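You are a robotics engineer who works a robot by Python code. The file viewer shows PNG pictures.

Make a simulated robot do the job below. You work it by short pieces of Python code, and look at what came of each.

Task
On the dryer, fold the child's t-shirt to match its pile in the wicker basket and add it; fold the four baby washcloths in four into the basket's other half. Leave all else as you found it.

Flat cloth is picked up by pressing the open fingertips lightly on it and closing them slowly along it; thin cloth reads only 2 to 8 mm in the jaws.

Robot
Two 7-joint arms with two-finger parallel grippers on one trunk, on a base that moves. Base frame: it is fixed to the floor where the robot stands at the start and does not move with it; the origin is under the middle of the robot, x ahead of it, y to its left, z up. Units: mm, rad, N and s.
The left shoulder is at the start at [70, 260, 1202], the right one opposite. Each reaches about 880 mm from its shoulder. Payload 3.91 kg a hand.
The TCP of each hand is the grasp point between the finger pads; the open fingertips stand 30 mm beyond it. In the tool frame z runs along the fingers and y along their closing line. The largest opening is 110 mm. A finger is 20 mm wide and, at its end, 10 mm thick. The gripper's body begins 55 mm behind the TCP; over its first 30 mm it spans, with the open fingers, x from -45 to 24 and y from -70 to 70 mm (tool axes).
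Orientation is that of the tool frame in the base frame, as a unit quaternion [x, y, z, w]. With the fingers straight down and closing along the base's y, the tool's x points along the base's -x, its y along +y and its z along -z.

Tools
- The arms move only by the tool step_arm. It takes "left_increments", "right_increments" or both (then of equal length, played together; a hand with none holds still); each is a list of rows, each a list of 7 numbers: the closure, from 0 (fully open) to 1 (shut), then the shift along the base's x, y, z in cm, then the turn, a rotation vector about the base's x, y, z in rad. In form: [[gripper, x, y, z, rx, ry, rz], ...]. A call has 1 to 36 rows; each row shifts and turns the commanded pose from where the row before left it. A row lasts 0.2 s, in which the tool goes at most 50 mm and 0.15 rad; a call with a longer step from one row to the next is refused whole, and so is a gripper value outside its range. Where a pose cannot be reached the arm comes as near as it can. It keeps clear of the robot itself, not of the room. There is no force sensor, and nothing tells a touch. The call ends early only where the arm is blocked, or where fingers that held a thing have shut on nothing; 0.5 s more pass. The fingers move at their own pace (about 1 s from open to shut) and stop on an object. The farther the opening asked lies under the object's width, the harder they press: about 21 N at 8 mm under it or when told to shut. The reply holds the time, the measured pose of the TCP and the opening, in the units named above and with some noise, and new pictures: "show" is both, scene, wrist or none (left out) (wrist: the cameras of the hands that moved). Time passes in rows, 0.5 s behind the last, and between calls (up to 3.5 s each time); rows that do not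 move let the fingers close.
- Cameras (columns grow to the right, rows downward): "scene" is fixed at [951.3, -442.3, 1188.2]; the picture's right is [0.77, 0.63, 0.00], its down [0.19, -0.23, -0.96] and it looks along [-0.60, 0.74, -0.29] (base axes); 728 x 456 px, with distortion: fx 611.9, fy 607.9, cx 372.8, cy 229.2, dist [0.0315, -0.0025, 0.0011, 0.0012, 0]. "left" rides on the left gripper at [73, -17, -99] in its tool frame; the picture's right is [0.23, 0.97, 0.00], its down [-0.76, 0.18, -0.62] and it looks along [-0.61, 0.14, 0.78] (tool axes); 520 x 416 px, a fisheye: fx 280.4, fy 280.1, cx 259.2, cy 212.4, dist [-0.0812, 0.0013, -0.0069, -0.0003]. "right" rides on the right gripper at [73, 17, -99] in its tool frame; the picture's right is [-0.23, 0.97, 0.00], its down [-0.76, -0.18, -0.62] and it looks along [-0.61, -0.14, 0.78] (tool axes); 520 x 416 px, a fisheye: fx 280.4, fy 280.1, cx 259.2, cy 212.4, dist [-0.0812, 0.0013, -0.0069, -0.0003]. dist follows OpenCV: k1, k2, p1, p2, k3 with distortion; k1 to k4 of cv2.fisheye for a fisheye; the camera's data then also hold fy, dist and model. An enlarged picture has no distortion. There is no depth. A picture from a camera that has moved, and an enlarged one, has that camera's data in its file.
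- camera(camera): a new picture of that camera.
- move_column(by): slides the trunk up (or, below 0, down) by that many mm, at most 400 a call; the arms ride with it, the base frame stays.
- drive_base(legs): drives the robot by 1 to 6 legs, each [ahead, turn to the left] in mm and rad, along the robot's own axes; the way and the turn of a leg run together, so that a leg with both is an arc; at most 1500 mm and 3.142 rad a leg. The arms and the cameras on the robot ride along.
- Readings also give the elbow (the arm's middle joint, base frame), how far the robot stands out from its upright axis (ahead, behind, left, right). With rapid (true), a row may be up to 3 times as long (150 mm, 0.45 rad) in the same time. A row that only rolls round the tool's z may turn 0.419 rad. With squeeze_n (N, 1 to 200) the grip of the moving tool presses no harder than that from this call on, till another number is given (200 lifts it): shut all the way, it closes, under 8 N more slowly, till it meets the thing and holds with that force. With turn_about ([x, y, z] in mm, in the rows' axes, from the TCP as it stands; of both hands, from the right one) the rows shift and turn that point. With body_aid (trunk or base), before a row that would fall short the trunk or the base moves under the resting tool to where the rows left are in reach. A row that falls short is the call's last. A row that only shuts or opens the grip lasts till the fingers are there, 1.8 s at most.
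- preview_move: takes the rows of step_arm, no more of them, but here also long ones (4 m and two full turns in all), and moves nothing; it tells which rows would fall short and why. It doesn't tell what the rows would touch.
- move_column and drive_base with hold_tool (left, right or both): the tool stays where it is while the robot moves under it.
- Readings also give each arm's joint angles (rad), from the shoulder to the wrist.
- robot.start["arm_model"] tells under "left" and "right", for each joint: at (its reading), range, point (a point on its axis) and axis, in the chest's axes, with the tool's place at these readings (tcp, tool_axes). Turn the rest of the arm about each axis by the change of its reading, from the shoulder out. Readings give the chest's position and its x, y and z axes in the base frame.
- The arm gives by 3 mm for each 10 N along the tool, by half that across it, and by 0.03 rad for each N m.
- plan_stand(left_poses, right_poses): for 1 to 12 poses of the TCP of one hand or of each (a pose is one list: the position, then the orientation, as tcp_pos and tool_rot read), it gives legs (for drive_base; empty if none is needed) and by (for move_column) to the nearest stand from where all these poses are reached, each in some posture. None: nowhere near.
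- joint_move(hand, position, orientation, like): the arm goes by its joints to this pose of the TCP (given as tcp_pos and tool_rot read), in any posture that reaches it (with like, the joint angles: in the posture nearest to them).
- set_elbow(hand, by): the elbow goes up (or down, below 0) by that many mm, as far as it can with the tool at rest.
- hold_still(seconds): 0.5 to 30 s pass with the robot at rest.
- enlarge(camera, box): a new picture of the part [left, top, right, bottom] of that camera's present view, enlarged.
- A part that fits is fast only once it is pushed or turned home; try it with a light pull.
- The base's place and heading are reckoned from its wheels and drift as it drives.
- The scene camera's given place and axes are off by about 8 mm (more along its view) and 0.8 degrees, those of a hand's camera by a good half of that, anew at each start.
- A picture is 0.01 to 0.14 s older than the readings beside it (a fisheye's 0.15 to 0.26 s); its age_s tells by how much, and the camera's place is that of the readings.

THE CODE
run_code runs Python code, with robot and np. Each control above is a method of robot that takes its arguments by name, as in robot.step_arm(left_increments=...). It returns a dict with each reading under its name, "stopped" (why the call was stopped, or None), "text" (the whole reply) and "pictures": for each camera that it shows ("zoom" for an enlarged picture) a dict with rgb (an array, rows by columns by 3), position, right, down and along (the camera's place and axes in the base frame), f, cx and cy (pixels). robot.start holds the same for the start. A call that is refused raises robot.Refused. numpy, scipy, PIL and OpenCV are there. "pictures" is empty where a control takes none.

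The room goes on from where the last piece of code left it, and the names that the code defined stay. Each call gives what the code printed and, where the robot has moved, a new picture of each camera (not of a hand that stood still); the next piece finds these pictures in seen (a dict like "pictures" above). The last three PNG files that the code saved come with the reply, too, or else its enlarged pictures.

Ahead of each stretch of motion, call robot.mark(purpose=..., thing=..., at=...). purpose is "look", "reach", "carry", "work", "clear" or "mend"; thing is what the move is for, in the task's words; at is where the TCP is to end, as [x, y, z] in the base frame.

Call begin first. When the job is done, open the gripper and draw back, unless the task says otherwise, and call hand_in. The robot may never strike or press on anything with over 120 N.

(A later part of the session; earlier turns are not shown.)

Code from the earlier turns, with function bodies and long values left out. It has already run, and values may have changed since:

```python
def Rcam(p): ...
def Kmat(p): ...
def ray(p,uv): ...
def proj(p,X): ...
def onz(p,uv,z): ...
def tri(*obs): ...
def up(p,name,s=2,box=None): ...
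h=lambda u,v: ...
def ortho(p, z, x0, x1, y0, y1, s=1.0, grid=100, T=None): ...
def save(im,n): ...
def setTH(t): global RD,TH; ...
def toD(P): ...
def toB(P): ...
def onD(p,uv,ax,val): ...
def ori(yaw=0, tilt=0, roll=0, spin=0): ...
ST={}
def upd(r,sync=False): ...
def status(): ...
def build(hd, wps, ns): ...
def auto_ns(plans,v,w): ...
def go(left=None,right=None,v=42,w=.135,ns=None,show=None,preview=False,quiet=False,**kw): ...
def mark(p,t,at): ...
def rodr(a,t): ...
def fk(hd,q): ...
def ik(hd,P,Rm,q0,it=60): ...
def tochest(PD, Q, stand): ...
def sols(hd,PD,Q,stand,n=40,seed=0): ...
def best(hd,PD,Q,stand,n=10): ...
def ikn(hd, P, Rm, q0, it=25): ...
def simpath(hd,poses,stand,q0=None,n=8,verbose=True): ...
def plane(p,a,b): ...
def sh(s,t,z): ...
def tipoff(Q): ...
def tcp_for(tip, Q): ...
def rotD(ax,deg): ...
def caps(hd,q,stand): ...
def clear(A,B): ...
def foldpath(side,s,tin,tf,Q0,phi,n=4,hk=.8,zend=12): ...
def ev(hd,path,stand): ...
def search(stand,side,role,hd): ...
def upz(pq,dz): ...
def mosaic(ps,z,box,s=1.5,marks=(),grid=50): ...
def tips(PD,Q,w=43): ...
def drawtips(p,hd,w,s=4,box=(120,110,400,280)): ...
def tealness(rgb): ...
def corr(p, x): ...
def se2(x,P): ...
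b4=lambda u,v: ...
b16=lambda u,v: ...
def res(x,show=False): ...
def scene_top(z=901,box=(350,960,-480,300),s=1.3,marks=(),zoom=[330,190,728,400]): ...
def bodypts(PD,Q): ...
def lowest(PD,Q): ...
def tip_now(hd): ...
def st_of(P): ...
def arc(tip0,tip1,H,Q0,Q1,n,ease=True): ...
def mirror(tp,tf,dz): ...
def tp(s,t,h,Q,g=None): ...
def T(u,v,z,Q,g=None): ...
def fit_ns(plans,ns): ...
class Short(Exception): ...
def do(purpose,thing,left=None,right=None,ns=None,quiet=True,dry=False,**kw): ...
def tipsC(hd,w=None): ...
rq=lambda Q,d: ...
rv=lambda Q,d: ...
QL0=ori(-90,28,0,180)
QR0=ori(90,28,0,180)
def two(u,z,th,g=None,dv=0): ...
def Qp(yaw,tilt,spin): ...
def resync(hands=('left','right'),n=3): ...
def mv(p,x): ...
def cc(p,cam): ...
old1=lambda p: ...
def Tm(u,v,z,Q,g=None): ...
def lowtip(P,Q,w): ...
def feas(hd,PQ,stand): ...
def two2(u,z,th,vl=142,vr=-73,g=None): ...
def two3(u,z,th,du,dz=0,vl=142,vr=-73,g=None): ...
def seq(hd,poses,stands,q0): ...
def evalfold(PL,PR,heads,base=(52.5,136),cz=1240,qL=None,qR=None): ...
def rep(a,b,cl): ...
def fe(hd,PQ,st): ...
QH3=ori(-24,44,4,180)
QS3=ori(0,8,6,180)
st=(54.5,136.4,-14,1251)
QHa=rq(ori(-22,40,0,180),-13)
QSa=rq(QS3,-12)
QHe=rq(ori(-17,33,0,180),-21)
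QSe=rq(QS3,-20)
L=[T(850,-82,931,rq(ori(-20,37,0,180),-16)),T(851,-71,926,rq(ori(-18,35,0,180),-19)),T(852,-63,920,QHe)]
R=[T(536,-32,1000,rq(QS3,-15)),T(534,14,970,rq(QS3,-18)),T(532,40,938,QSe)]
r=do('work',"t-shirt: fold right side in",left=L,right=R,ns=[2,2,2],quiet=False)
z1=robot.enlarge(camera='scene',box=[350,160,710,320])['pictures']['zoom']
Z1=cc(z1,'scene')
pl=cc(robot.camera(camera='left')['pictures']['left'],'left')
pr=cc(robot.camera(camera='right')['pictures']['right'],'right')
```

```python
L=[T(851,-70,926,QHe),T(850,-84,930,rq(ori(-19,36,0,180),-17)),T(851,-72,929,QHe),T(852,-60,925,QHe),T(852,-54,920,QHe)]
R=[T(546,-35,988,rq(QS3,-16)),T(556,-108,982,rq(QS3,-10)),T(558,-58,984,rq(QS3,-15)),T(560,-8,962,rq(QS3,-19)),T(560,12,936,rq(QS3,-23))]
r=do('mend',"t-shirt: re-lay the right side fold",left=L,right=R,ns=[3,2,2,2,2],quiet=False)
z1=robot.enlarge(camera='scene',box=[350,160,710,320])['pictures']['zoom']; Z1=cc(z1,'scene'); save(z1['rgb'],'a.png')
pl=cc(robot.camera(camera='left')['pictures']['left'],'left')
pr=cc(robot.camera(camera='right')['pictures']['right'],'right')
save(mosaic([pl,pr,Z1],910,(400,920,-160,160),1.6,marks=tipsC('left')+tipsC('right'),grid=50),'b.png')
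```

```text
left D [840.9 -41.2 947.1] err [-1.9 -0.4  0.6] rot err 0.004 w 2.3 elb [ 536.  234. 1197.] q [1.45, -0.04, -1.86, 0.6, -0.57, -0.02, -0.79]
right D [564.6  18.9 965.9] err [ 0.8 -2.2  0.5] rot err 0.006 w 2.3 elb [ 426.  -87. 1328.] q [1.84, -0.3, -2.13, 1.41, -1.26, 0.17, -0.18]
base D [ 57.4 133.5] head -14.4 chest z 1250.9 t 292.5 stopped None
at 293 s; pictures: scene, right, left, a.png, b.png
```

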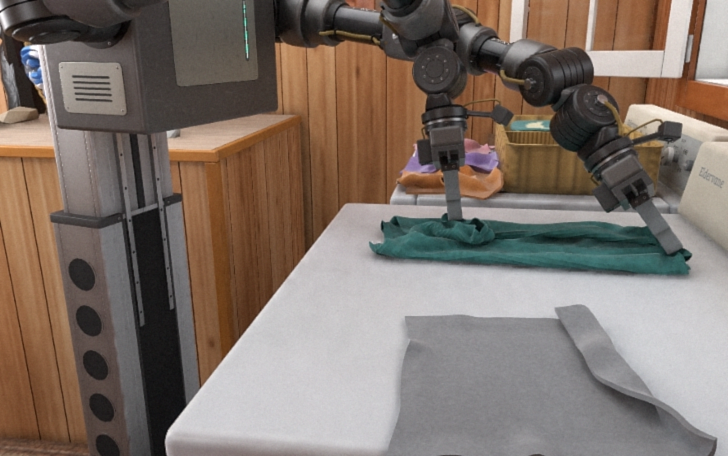

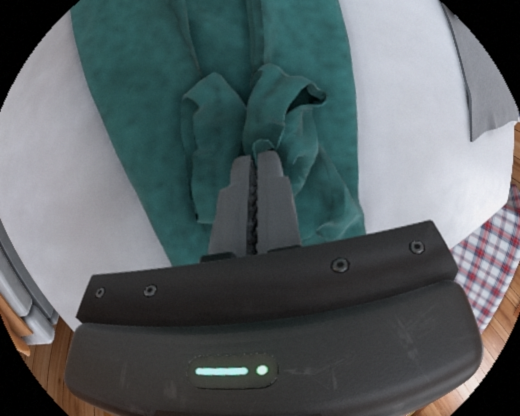

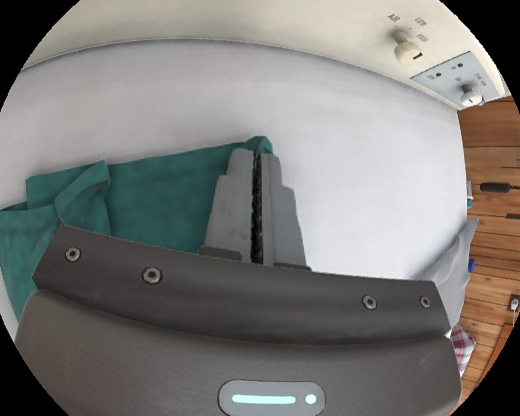

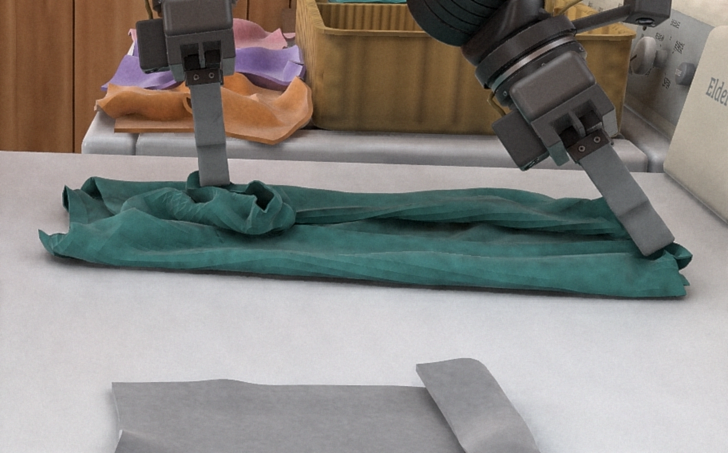

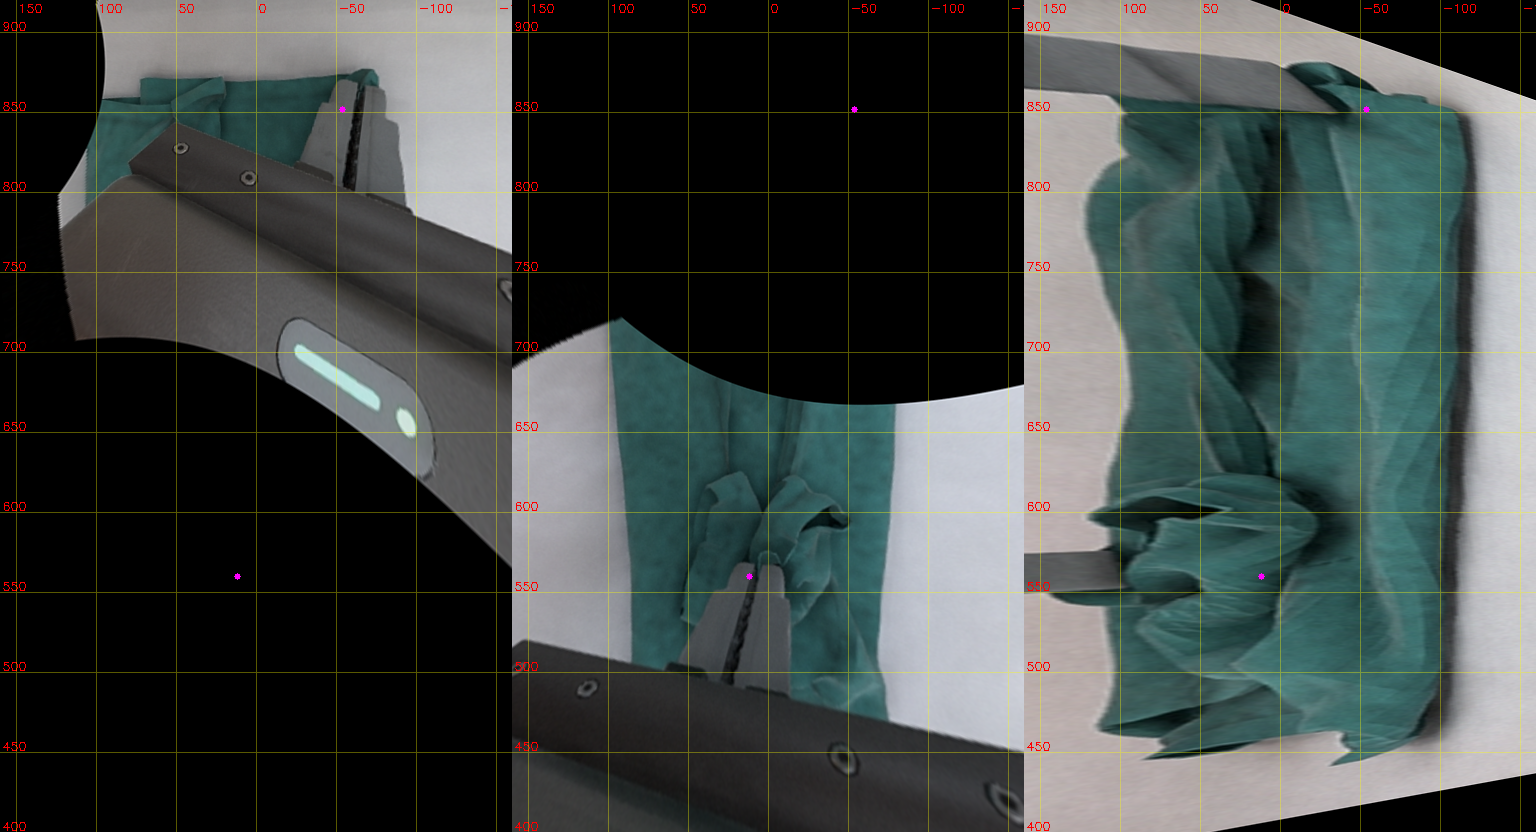

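```python
QSe=rq(QS3,-23)
L=[T(852,-47,921,QHe,.78),T(846,-32,945,QHe,.76),T(760,45,1010,ori(-30,25,-8,180),.72)]
R=[T(560,19,936,QSe,.76),T(560,34,960,QSe,.74),T(545,-10,1010,ori(10,8,-6,180),.72)]
PL_=[p for p in L]; print(rep(*evalfold(L,R,[-14.4]*3,base=(57.4,133.5),cz=1251)))
r=do('clear',"t-shirt's right side",left=L,right=R,ns=[3,2,3],quiet=False)
z1=robot.enlarge(camera='scene',box=[350,160,710,320])['pictures']['zoom']; Z1=cc(z1,'scene'); save(z1['rgb'],'a.png')
pl=cc(robot.camera(camera='left')['pictures']['left'],'left')
pr=cc(robot.camera(camera='right')['pictures']['right'],'right')
save(mosaic([pl,pr],912,(400,920,-160,160),1.8,grid=50),'b.png')
```

```text
L err [0 0 0] mar [0.4 0.4 0.5] | R err [0 0 0] mar [0.1 0.  0.1] | clr [31 35 48]
left D [ 755.    50.1 1040.5] err [-2.5 -1.2  0.2] rot err 0.006 w 31.2 elb [ 560.  341. 1308.] q [1.75, 0.25, -1.85, 1.24, -0.98, 0.05, -0.84]
right D [ 548.6   -8.4 1041.9] err [ 0.5 -2.2  1.2] rot err 0.004 w 32.0 elb [ 408. -187. 1385.] q [1.97, -0.02, -1.97, 1.69, -1.19, 0.18, -0.29]
base D [ 57.4 133.5] head -14.4 chest z 1250.9 t 295.3 stopped None
at 295 s; pictures: scene, right, left, a.png, b.png
```

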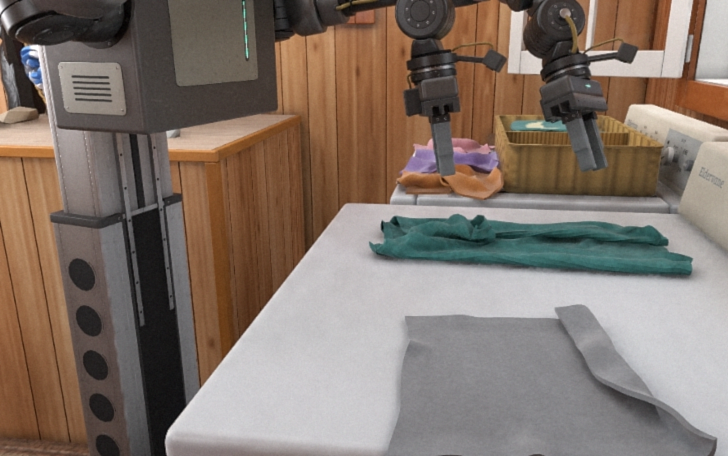

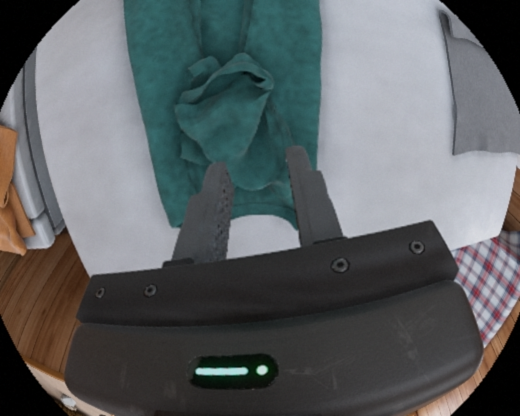

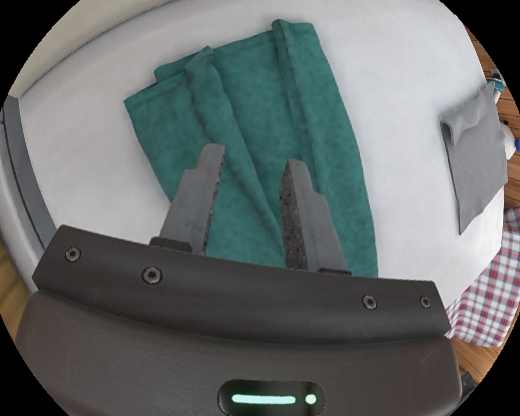

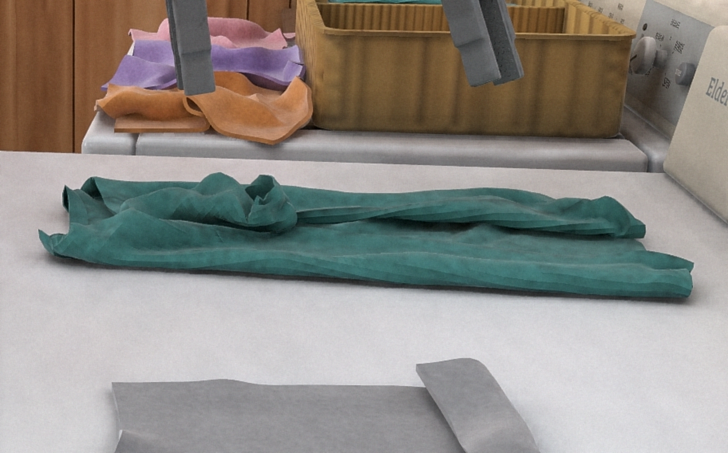

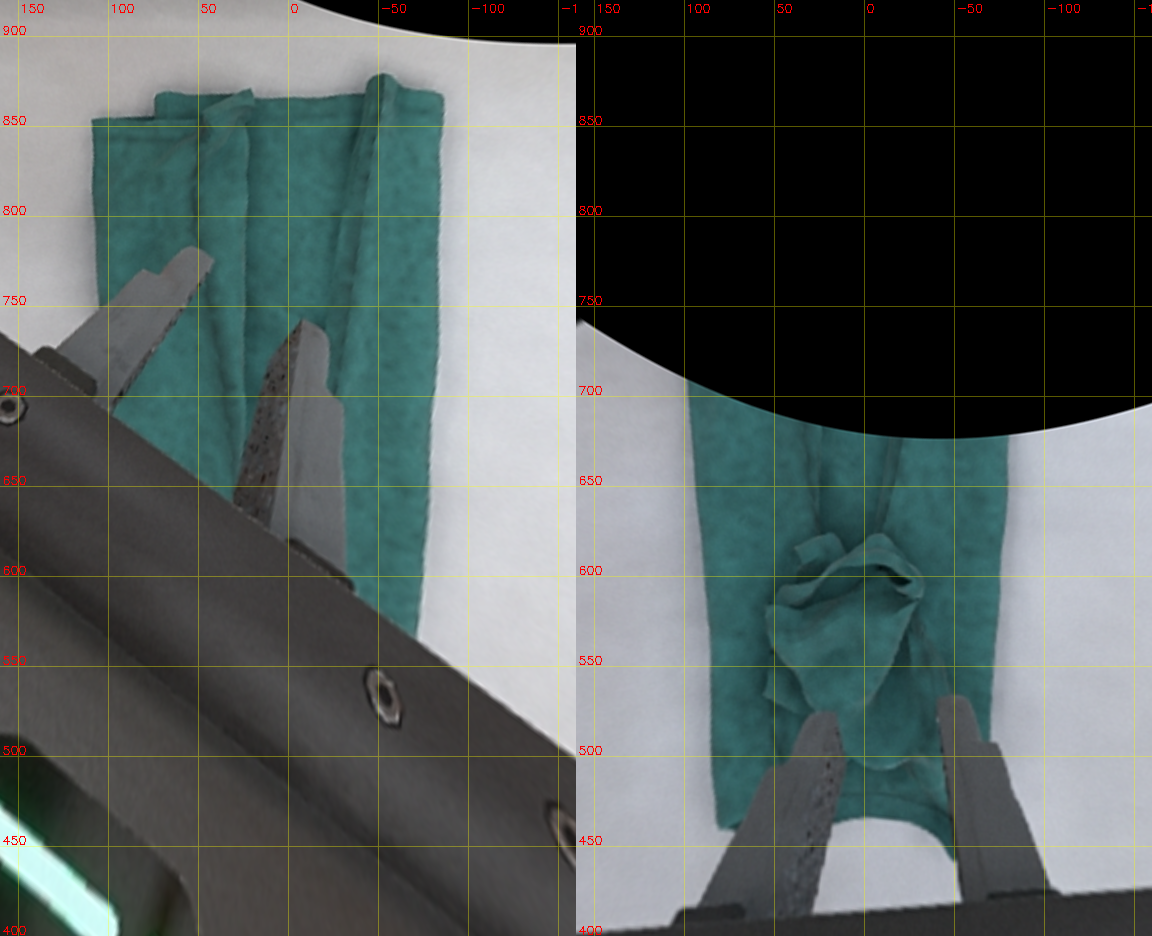

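```python
print(QL0.as_quat(),ori(-90,28,0,180).as_quat())
def hf(u,z,th,g=None,vl=68,vr=-58): return T(u,vl,z,rv(QL0,th),g),T(u,vr,z,rv(QR0,th),g)
W=[(465,965,0),(462,902,-6),(440,980,8),(412,1075,20),(505,1085,20),(595,1066,20),(655,1018,20),(680,965,20),(690,930,21)]
PL=[T(600,90,1010,ori(-60,26,0,180))]+[hf(*w)[0] for w in W]; PR=[T(500,-50,1000,ori(50,18,0,180))]+[hf(*w)[1] for w in W]
print(rep(*evalfold(PL,PR,[-14.4]*len(PL),base=(57.4,133.5),cz=1251)))
print([round(lowest(*p[:2])) for p in PL])
# reach at the pile
for base in[(74,319),(90,335)]:
  for hd_ in(16,20,24):
    for cz in(1180,1250):
        st=(base[0],base[1],hd_,cz); out=[]
        for hd,v,ys,rl in(('left',787,(-5,5,15),-14),('right',663,(15,25,35),14)):
            best_=0
            for u in range(780,900,10):
                if max(fe(hd,T(u,v,1005,ori(y,48,rl,180)),st) for y in ys)>.08: best_=u
                else: break
            out.append(best_)
        print(base,hd_,cz,out)
```

```text
[-0.8  0.5 -0.2 -0.1] [-0.8  0.5 -0.2 -0.1]
L err [0 0 0 0 0 0 0 0 0 0] mar [0.5 0.2 0.2 0.2 0.2 0.3 0.5 0.5 0.5 0.5] | R err [ 0  0  0  0  0  0  0  0 37 51] mar [0.4 0.4 0.4 0.5 0.5 0.5 0.3 0.  0.  0. ] | clr [76 54 54 54 54 54 54 54 52 52]
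[1070, 1023, 952, 1027, 1105, 1115, 1096, 1048, 995, 959]
(74, 319) 16 1180 [880, 820]
(74, 319) 16 1250 [880, 810]
(74, 319) 20 1180 [860, 850]
(74, 319) 20 1250 [860, 850]
(74, 319) 24 1180 [840, 880]
(74, 319) 24 1250 [840, 870]
(90, 335) 16 1180 [890, 850]
(90, 335) 16 1250 [890, 850]
(90, 335) 20 1180 [880, 880]
(90, 335) 20 1250 [880, 880]
(90, 335) 24 1180 [860, 890]
(90, 335) 24 1250 [860, 890]
at 295 s; pictures: none, as the robot has not moved
```

```python
a,b,cl=evalfold(PL,PR,[-14.4]*len(PL),base=(57.4,133.5),cz=1251)
for x in b: print(x[0].round(2),x[4].round())
for cz in(1200,1251,1300):
  for yr,th,ue in[(90,10,690),(75,20,690),(75,12,690),(80,14,675),(90,20,660)]:
    QR_=ori(yr,28,0,180)
    PR_=[T(500,-50,1000,ori(50,18,0,180))]+[T(w[0]+(ue-690)*max(0,(w[0]-412)/278),-58,w[1],rv(QR_,min(w[2],th))) for w in W]
    b=seq('right',PR_,[(57.4,133.5,-14.4,cz)]*len(PR_),ST['right_joint angles'])
    print(cz,yr,th,ue,np.round([x[2]*300 for x in b]).astype(int),np.round([x[3] for x in b],2))
```

```text
[ 2.   0.3 -2.   2.1 -0.9  0.  -1. ] [ 370. -316. 1378.]
[ 1.8  0.5 -2.1  2.  -0.7  0.2 -1.9] [ 347. -373. 1328.]
[ 1.7  0.5 -2.1  2.  -0.6 -0.  -2. ] [ 351. -378. 1279.]
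[ 1.9  0.5 -2.1  2.  -0.7  0.3 -1.8] [ 345. -371. 1338.]
[ 2.   0.5 -2.   2.  -0.8  0.7 -1.6] [ 326. -369. 1390.]
[ 2.   0.3 -2.1  1.6 -0.8  0.9 -1.8] [ 363. -312. 1398.]
[ 1.9  0.1 -2.2  1.1 -0.8  1.2 -2. ] [ 408. -229. 1371.]
[ 1.8 -0.1 -2.5  0.6 -0.6  1.5 -2. ] [ 437. -161. 1295.]
[ 1.6 -0.2 -2.6  0.4 -0.4  1.6 -1.8] [ 436. -187. 1258.]
[ 1.5 -0.1 -2.6  0.3 -0.   1.5 -1.5] [ 435. -131. 1187.]
1200 90 10 690 [0 0 0 0 0 0 0 0 0 0] [0.4 0.4 0.4 0.4 0.4 0.5 0.4 0.3 0.2 0.1]
1200 75 20 690 [0 0 0 0 0 0 0 0 0 2] [0.4 0.4 0.3 0.3 0.4 0.5 0.4 0.2 0.1 0. ]
1200 75 12 690 [0 0 0 0 0 0 0 0 0 0] [0.4 0.4 0.3 0.3 0.3 0.4 0.5 0.4 0.3 0.3]
1200 80 14 675 [0 0 0 0 0 0 0 0 0 0] [0.4 0.4 0.3 0.3 0.4 0.5 0.5 0.3 0.3 0.2]
1200 90 20 660 [0 0 0 0 0 0 0 0 0 1] [0.4 0.4 0.4 0.4 0.5 0.5 0.4 0.2 0.1 0. ]
1251 90 10 690 [0 0 0 0 0 0 0 0 0 0] [0.4 0.4 0.4 0.5 0.4 0.5 0.4 0.3 0.2 0. ]
1251 75 20 690 [ 0  0  0  0  0  0  0  0  0 10] [0.4 0.4 0.4 0.4 0.4 0.5 0.4 0.2 0.1 0. ]
1251 75 12 690 [0 0 0 0 0 0 0 0 0 0] [0.4 0.4 0.4 0.4 0.3 0.4 0.5 0.4 0.3 0.3]
1251 80 14 675 [0 0 0 0 0 0 0 0 0 0] [0.4 0.4 0.4 0.4 0.4 0.4 0.5 0.3 0.3 0.2]
1251 90 20 660 [0 0 0 0 0 0 0 0 0 9] [0.4 0.4 0.4 0.4 0.5 0.5 0.4 0.2 0.  0. ]
1300 90 10 690 [0 0 0 0 0 0 0 0 0 6] [0.4 0.4 0.4 0.4 0.4 0.5 0.4 0.3 0.1 0. ]
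1300 75 20 690 [ 0  0  0  0  0  0  0  0  1 31] [0.4 0.4 0.4 0.4 0.4 0.5 0.4 0.2 0.  0. ]
1300 75 12 690 [0 0 0 0 0 0 0 0 0 0] [0.4 0.4 0.4 0.4 0.3 0.4 0.5 0.4 0.3 0.2]
1300 80 14 675 [0 0 0 0 0 0 0 0 0 0] [0.4 0.4 0.4 0.4 0.4 0.4 0.4 0.3 0.3 0.1]
1300 90 20 660 [ 0  0  0  0  0  0  0  0  2 14] [0.4 0.4 0.4 0.4 0.5 0.5 0.4 0.2 0.  0. ]
at 295 s; pictures: none, as the robot has not moved
```

```python
QR1=ori(81,28,0,180); QL1=ori(-90,28,0,180)
def hf(u,z,th,g=None,vl=68,vr=-58,dur=0): return T(u,vl,z,rv(QL1,th),g),T(u+dur,vr,z,rv(QR1,th),g)
a,b=hf(464,962,-3,.68)
L=[T(600,90,1005,ori(-60,26,0,180),.70),a]; R=[T(500,-50,995,ori(48,18,0,180),.70),b]
r=do('reach',"t-shirt's two shoulders",left=L,right=R,quiet=False)
z1=robot.enlarge(camera='scene',box=[350,180,510,290])['pictures']['zoom']; Z1=cc(z1,'scene'); save(z1['rgb'],'a.png')
pl=cc(robot.camera(camera='left')['pictures']['left'],'left')
pr=cc(robot.camera(camera='right')['pictures']['right'],'right')
save(mosaic([pl,pr],910,(400,580,-120,120),3.2,grid=20,marks=tipsC('left')+tipsC('right')),'b.png')
```

```text
left D [460.2  73.4 992.3] err [-2.2 -1.6  0.1] rot err 0.007 w 34.3 elb [ 561.  394. 1295.] q [1.72, 0.39, -1.87, 2.28, -0.89, -0.33, -1.12]
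right D [462.3 -67.3 992.5] err [ 1.  -2.4  0.4] rot err 0.006 w 34.7 elb [ 336. -386. 1316.] q [1.81, 0.55, -2.03, 2.12, -0.69, 0.02, -1.71]
base D [ 57.4 133.5] head -14.4 chest z 1250.5 t 297.9 stopped None
at 298 s; pictures: scene, right, left, a.png, b.png
```

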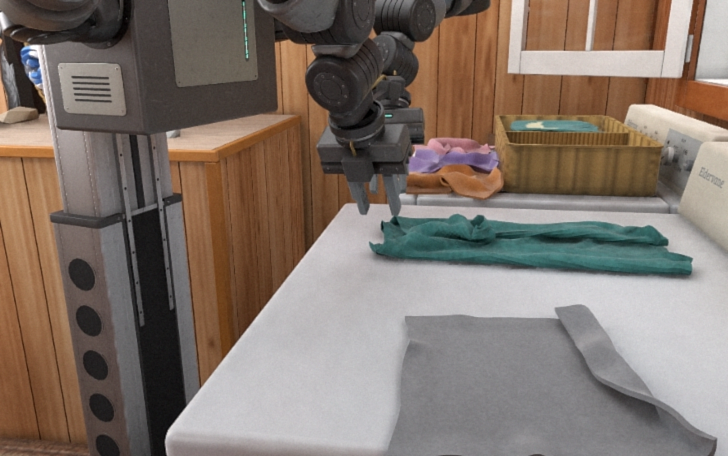

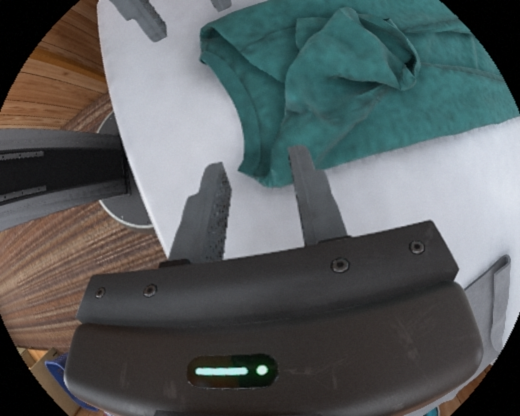

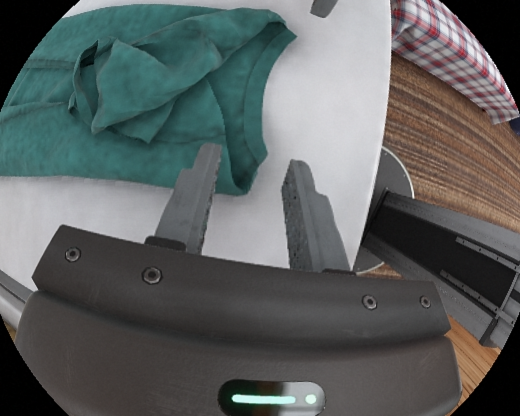

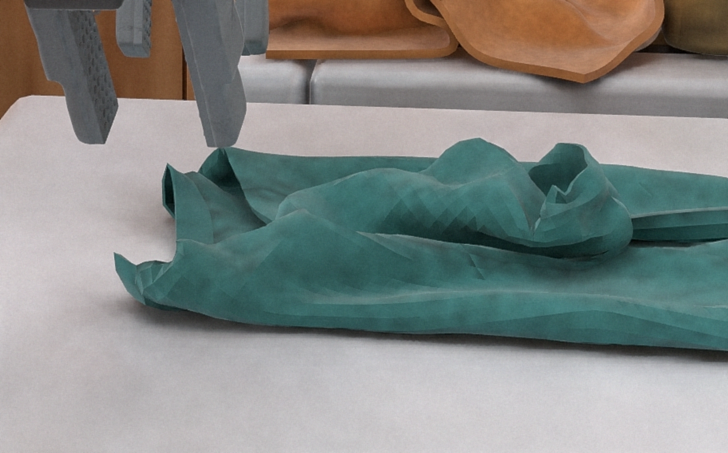

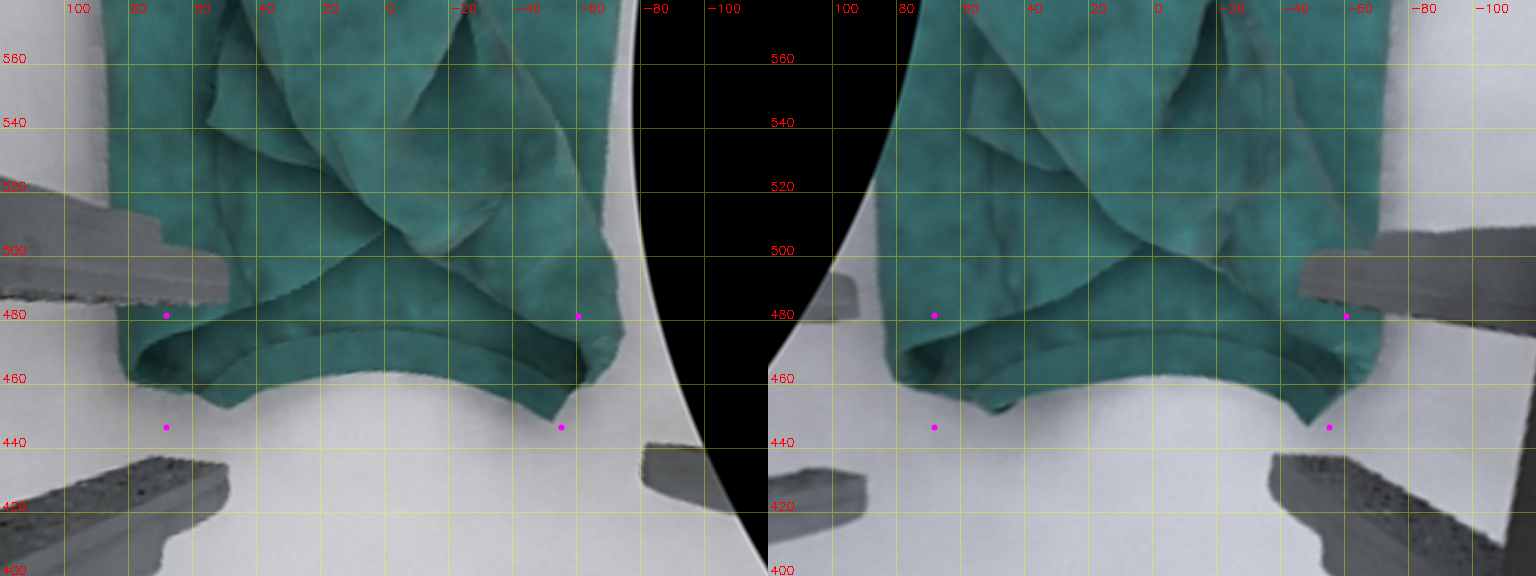

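```python
def hf(u,z,th,g=None,gr=None,vl=73,vr=-65,dur=-4.5): return T(u,vl,z,rv(QL1,th),g),T(u+dur,vr,z,rv(QR1,th),gr if gr is not None else g)
W=[hf(469,922,-7,.69,.665),hf(469,902,-7,.69,.665)]
do('reach',"t-shirt's two shoulders",left=[w[0] for w in W],right=[w[1] for w in W],ns=[2,2])
W=[hf(478,902,-7,1.),hf(478,902,-7,1.)]
r=do('reach',"t-shirt's two shoulders",left=[w[0] for w in W],right=[w[1] for w in W],ns=[6,2],quiet=False)
```

```text
left D [472.2  78.6 934.3] err [-2.1 -1.4  2.3] rot err 0.004 w 7.0 elb [ 564.  399. 1238.] q [1.57, 0.41, -1.92, 2.21, -0.85, -0.5, -1.3]
right D [469.2 -73.7 933.3] err [ 0.5 -1.8  1.4] rot err 0.006 w 6.2 elb [ 338. -392. 1265.] q [1.66, 0.56, -2.06, 2.06, -0.61, -0.11, -1.88]
base D [ 57.4 133.5] head -14.4 chest z 1250.5 t 306.2 stopped None
at 306 s; pictures: scene, right, left
```

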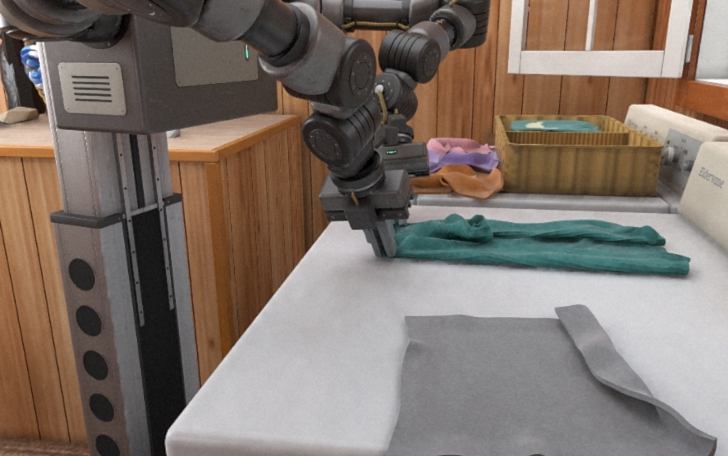

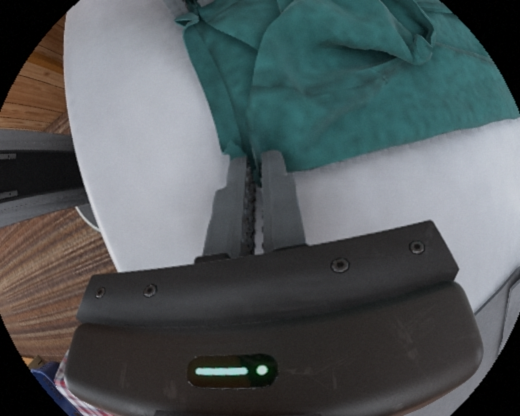

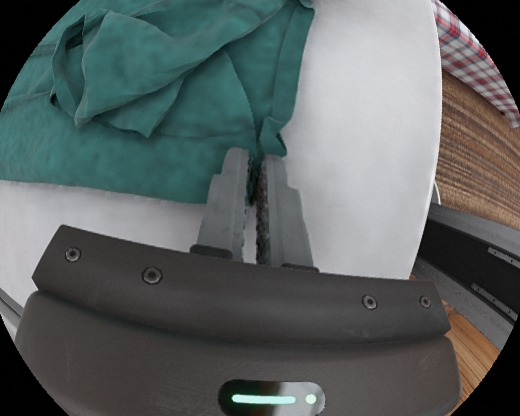

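```python
W=[hf(462,935,-2,vl=74,vr=-66),hf(436,1005,7,vl=75,vr=-66),hf(414,1072,15,vl=76,vr=-66)]
r=do('work',"t-shirt: fold in half",left=[w[0] for w in W],right=[w[1] for w in W],ns=[2,3,3],quiet=False)
z1=robot.enlarge(camera='scene',box=[300,80,660,320])['pictures']['zoom']; Z1=cc(z1,'scene'); save(z1['rgb'],'a.png')
pl=cc(robot.camera(camera='left')['pictures']['left'],'left')
pr=cc(robot.camera(camera='right')['pictures']['right'],'right')
save(mosaic([pl,pr,Z1],908,(400,800,-140,160),1.8,grid=50),'b.png')
```

```text
left D [ 419.7   82.4 1102.3] err [-2.1 -0.6  1.1] rot err 0.004 w 3.5 elb [ 542.  435. 1360.] q [1.9, 0.5, -1.7, 2.31, -0.84, 0.18, -0.89]
right D [ 417.2  -74.9 1102.6] err [ 0.9 -2.   1.1] rot err 0.003 w 3.5 elb [ 305. -390. 1385.] q [2.02, 0.59, -1.92, 2.12, -0.83, 0.54, -1.47]
base D [ 57.4 133.5] head -14.4 chest z 1250.3 t 308.3 stopped None
at 309 s; pictures: scene, right, left, a.png, b.png
```

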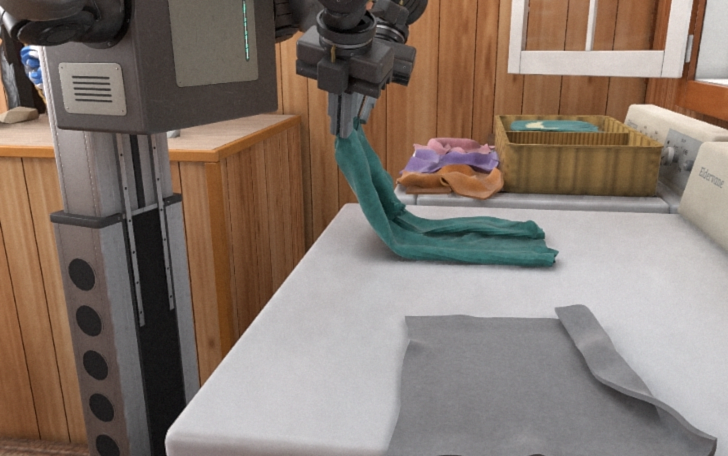

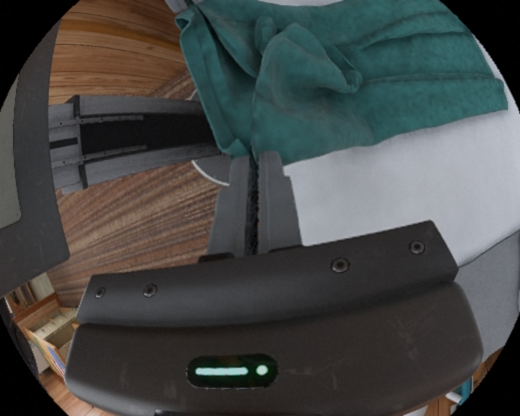

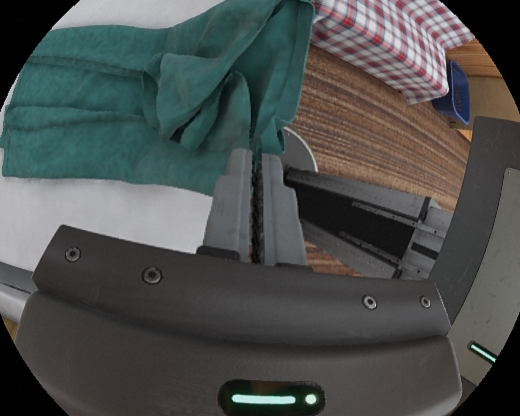

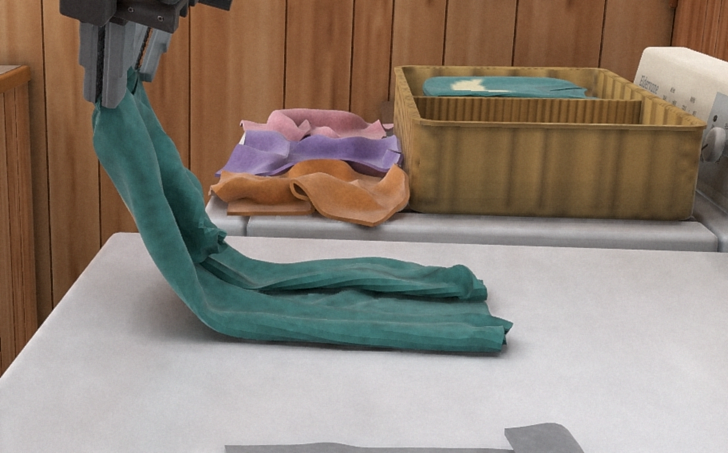

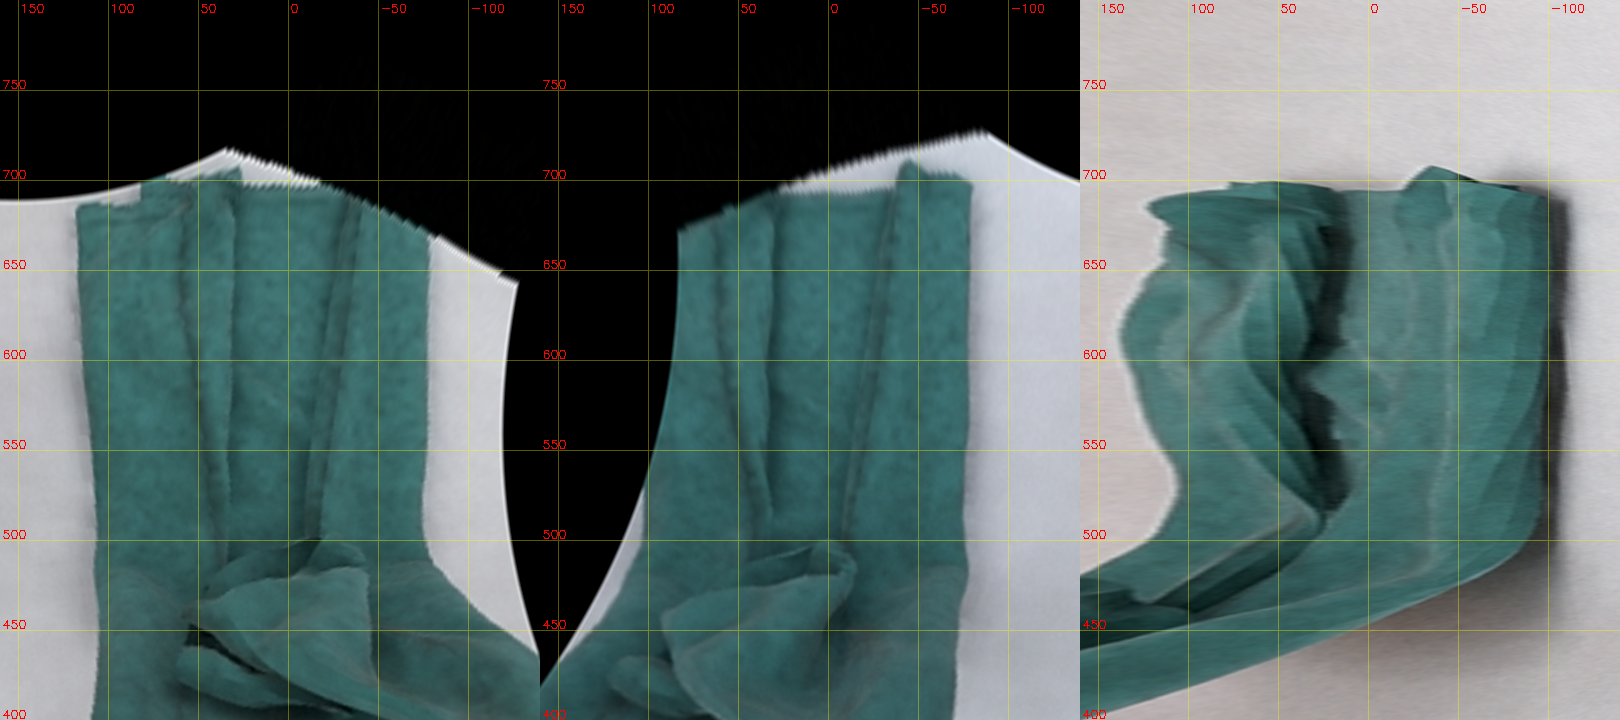

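```python
W=[hf(490,1076,15,vl=80,vr=-62),hf(565,1058,15,vl=85,vr=-57),hf(622,1012,15,vl=88,vr=-54),hf(652,965,15,vl=89,vr=-53),hf(670,935,15,vl=89,vr=-53)]
r=do('work',"t-shirt: fold in half",left=[w[0] for w in W],right=[w[1] for w in W],ns=[3,2,2,2,2],quiet=False)
z1=robot.enlarge(camera='scene',box=[360,150,630,320])['pictures']['zoom']; Z1=cc(z1,'scene'); save(z1['rgb'],'a.png')
pl=cc(robot.camera(camera='left')['pictures']['left'],'left')
pr=cc(robot.camera(camera='right')['pictures']['right'],'right')
save(mosaic([pl,pr],918,(450,760,-120,160),2.6,grid=50,marks=tipsC('left')+tipsC('right')),'b.png')
```

```text
left D [675.8  95.6 964.8] err [-2.  -0.4  0.6] rot err 0.001 w 3.5 elb [ 563.  389. 1270.] q [1.66, 0.38, -2.0, 1.26, -0.8, 0.59, -1.76]
right D [673.1 -61.1 965.2] err [ 0.9 -1.2  0.7] rot err 0.003 w 3.5 elb [ 435. -178. 1259.] q [1.65, -0.08, -2.39, 0.67, -0.66, 1.13, -1.95]
base D [ 57.4 133.5] head -14.4 chest z 1250.8 t 311.5 stopped None
at 311 s; pictures: scene, right, left, a.png, b.png
```

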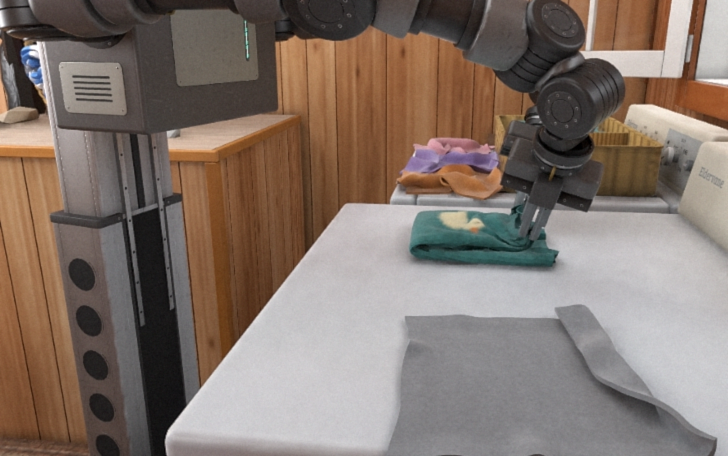

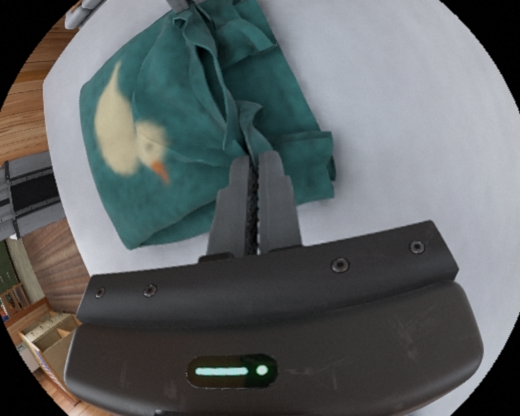

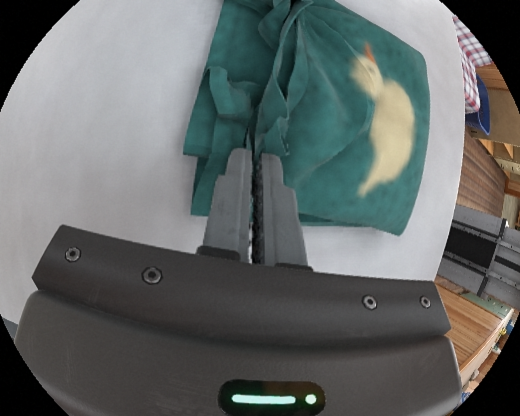

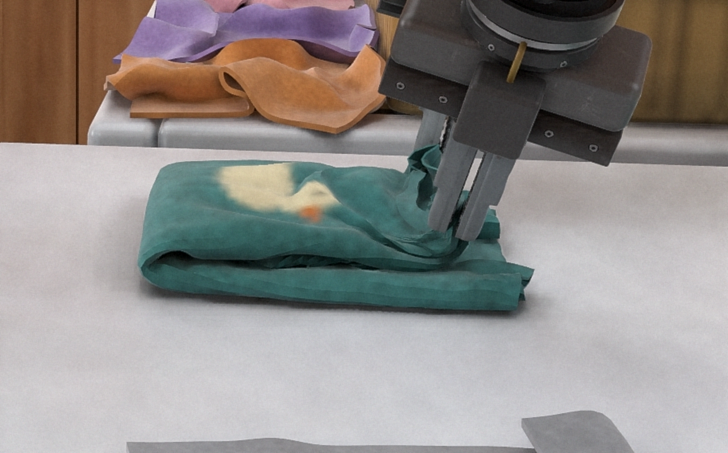

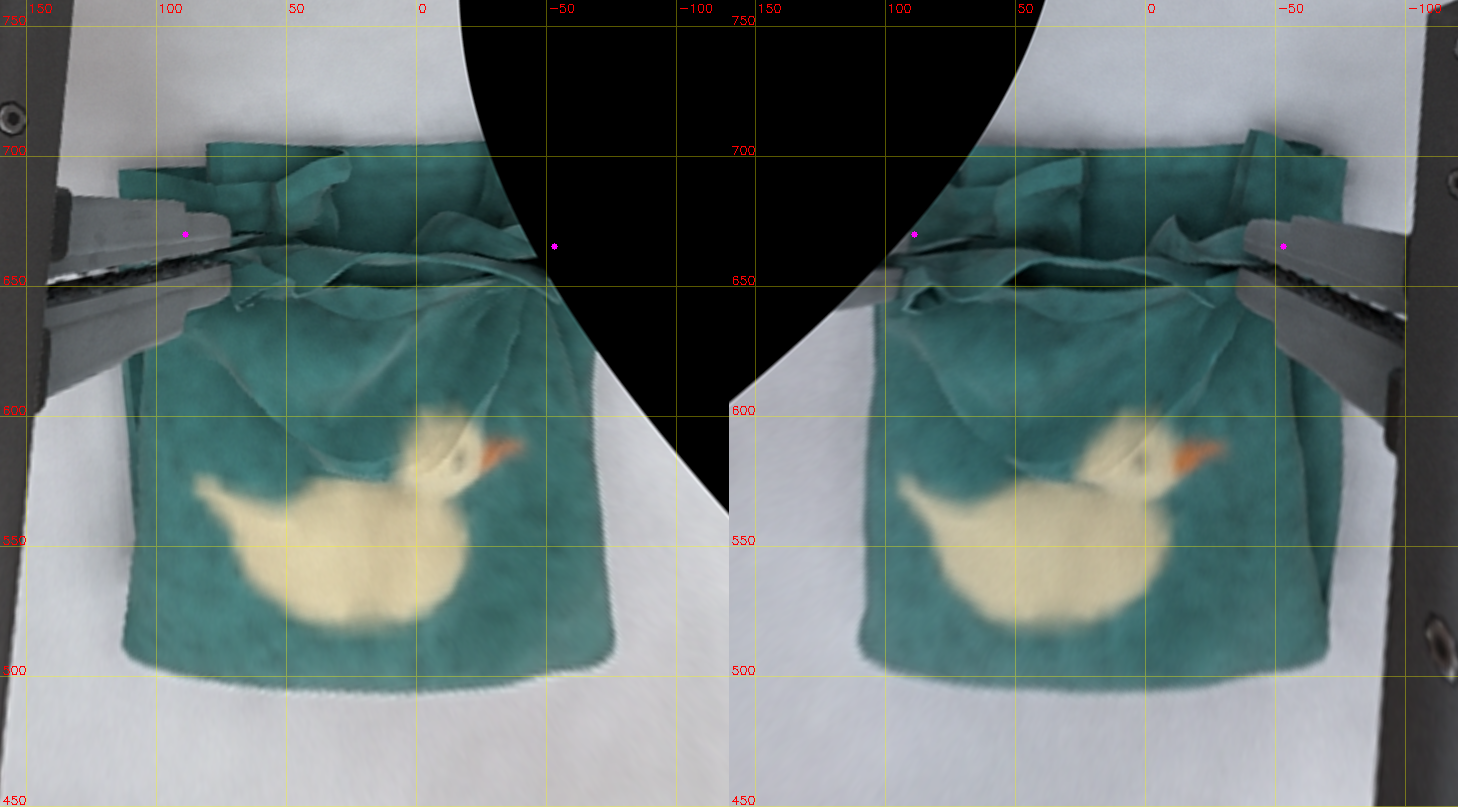

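```python
W=[hf(680,929,15,vl=89,vr=-53),hf(688,929,13,.76,vl=89,vr=-53),hf(708,940,8,.74,vl=90,vr=-54),hf(706,985,2,.66,vl=105,vr=-70)]
L=[w[0] for w in W]; R=[w[1] for w in W]
r=do('clear',"t-shirt's shoulders",left=L,right=R,ns=[1,3,2,2],quiet=False)
z1=robot.enlarge(camera='scene',box=[360,150,630,320])['pictures']['zoom']; Z1=cc(z1,'scene'); save(z1['rgb'],'a.png')
pl=cc(robot.camera(camera='left')['pictures']['left'],'left')
pr=cc(robot.camera(camera='right')['pictures']['right'],'right')
save(mosaic([pl,pr],918,(450,760,-120,160),2.6,grid=50),'b.png')
```

```text
left D [ 704.3  111.2 1015.3] err [-2.7 -0.8  0.1] rot err 0.002 w 37.1 elb [ 557.  417. 1310.] q [1.77, 0.45, -2.0, 1.4, -0.79, 0.41, -1.78]
right D [ 702.   -79.  1015.3] err [ 0.6 -2.1  0. ] rot err 0.004 w 37.1 elb [ 424. -221. 1303.] q [1.76, 0.04, -2.25, 0.86, -0.65, 0.89, -2.0]
base D [ 57.4 133.5] head -14.4 chest z 1250.7 t 314.2 stopped None
at 314 s; pictures: scene, right, left, a.png, b.png
```

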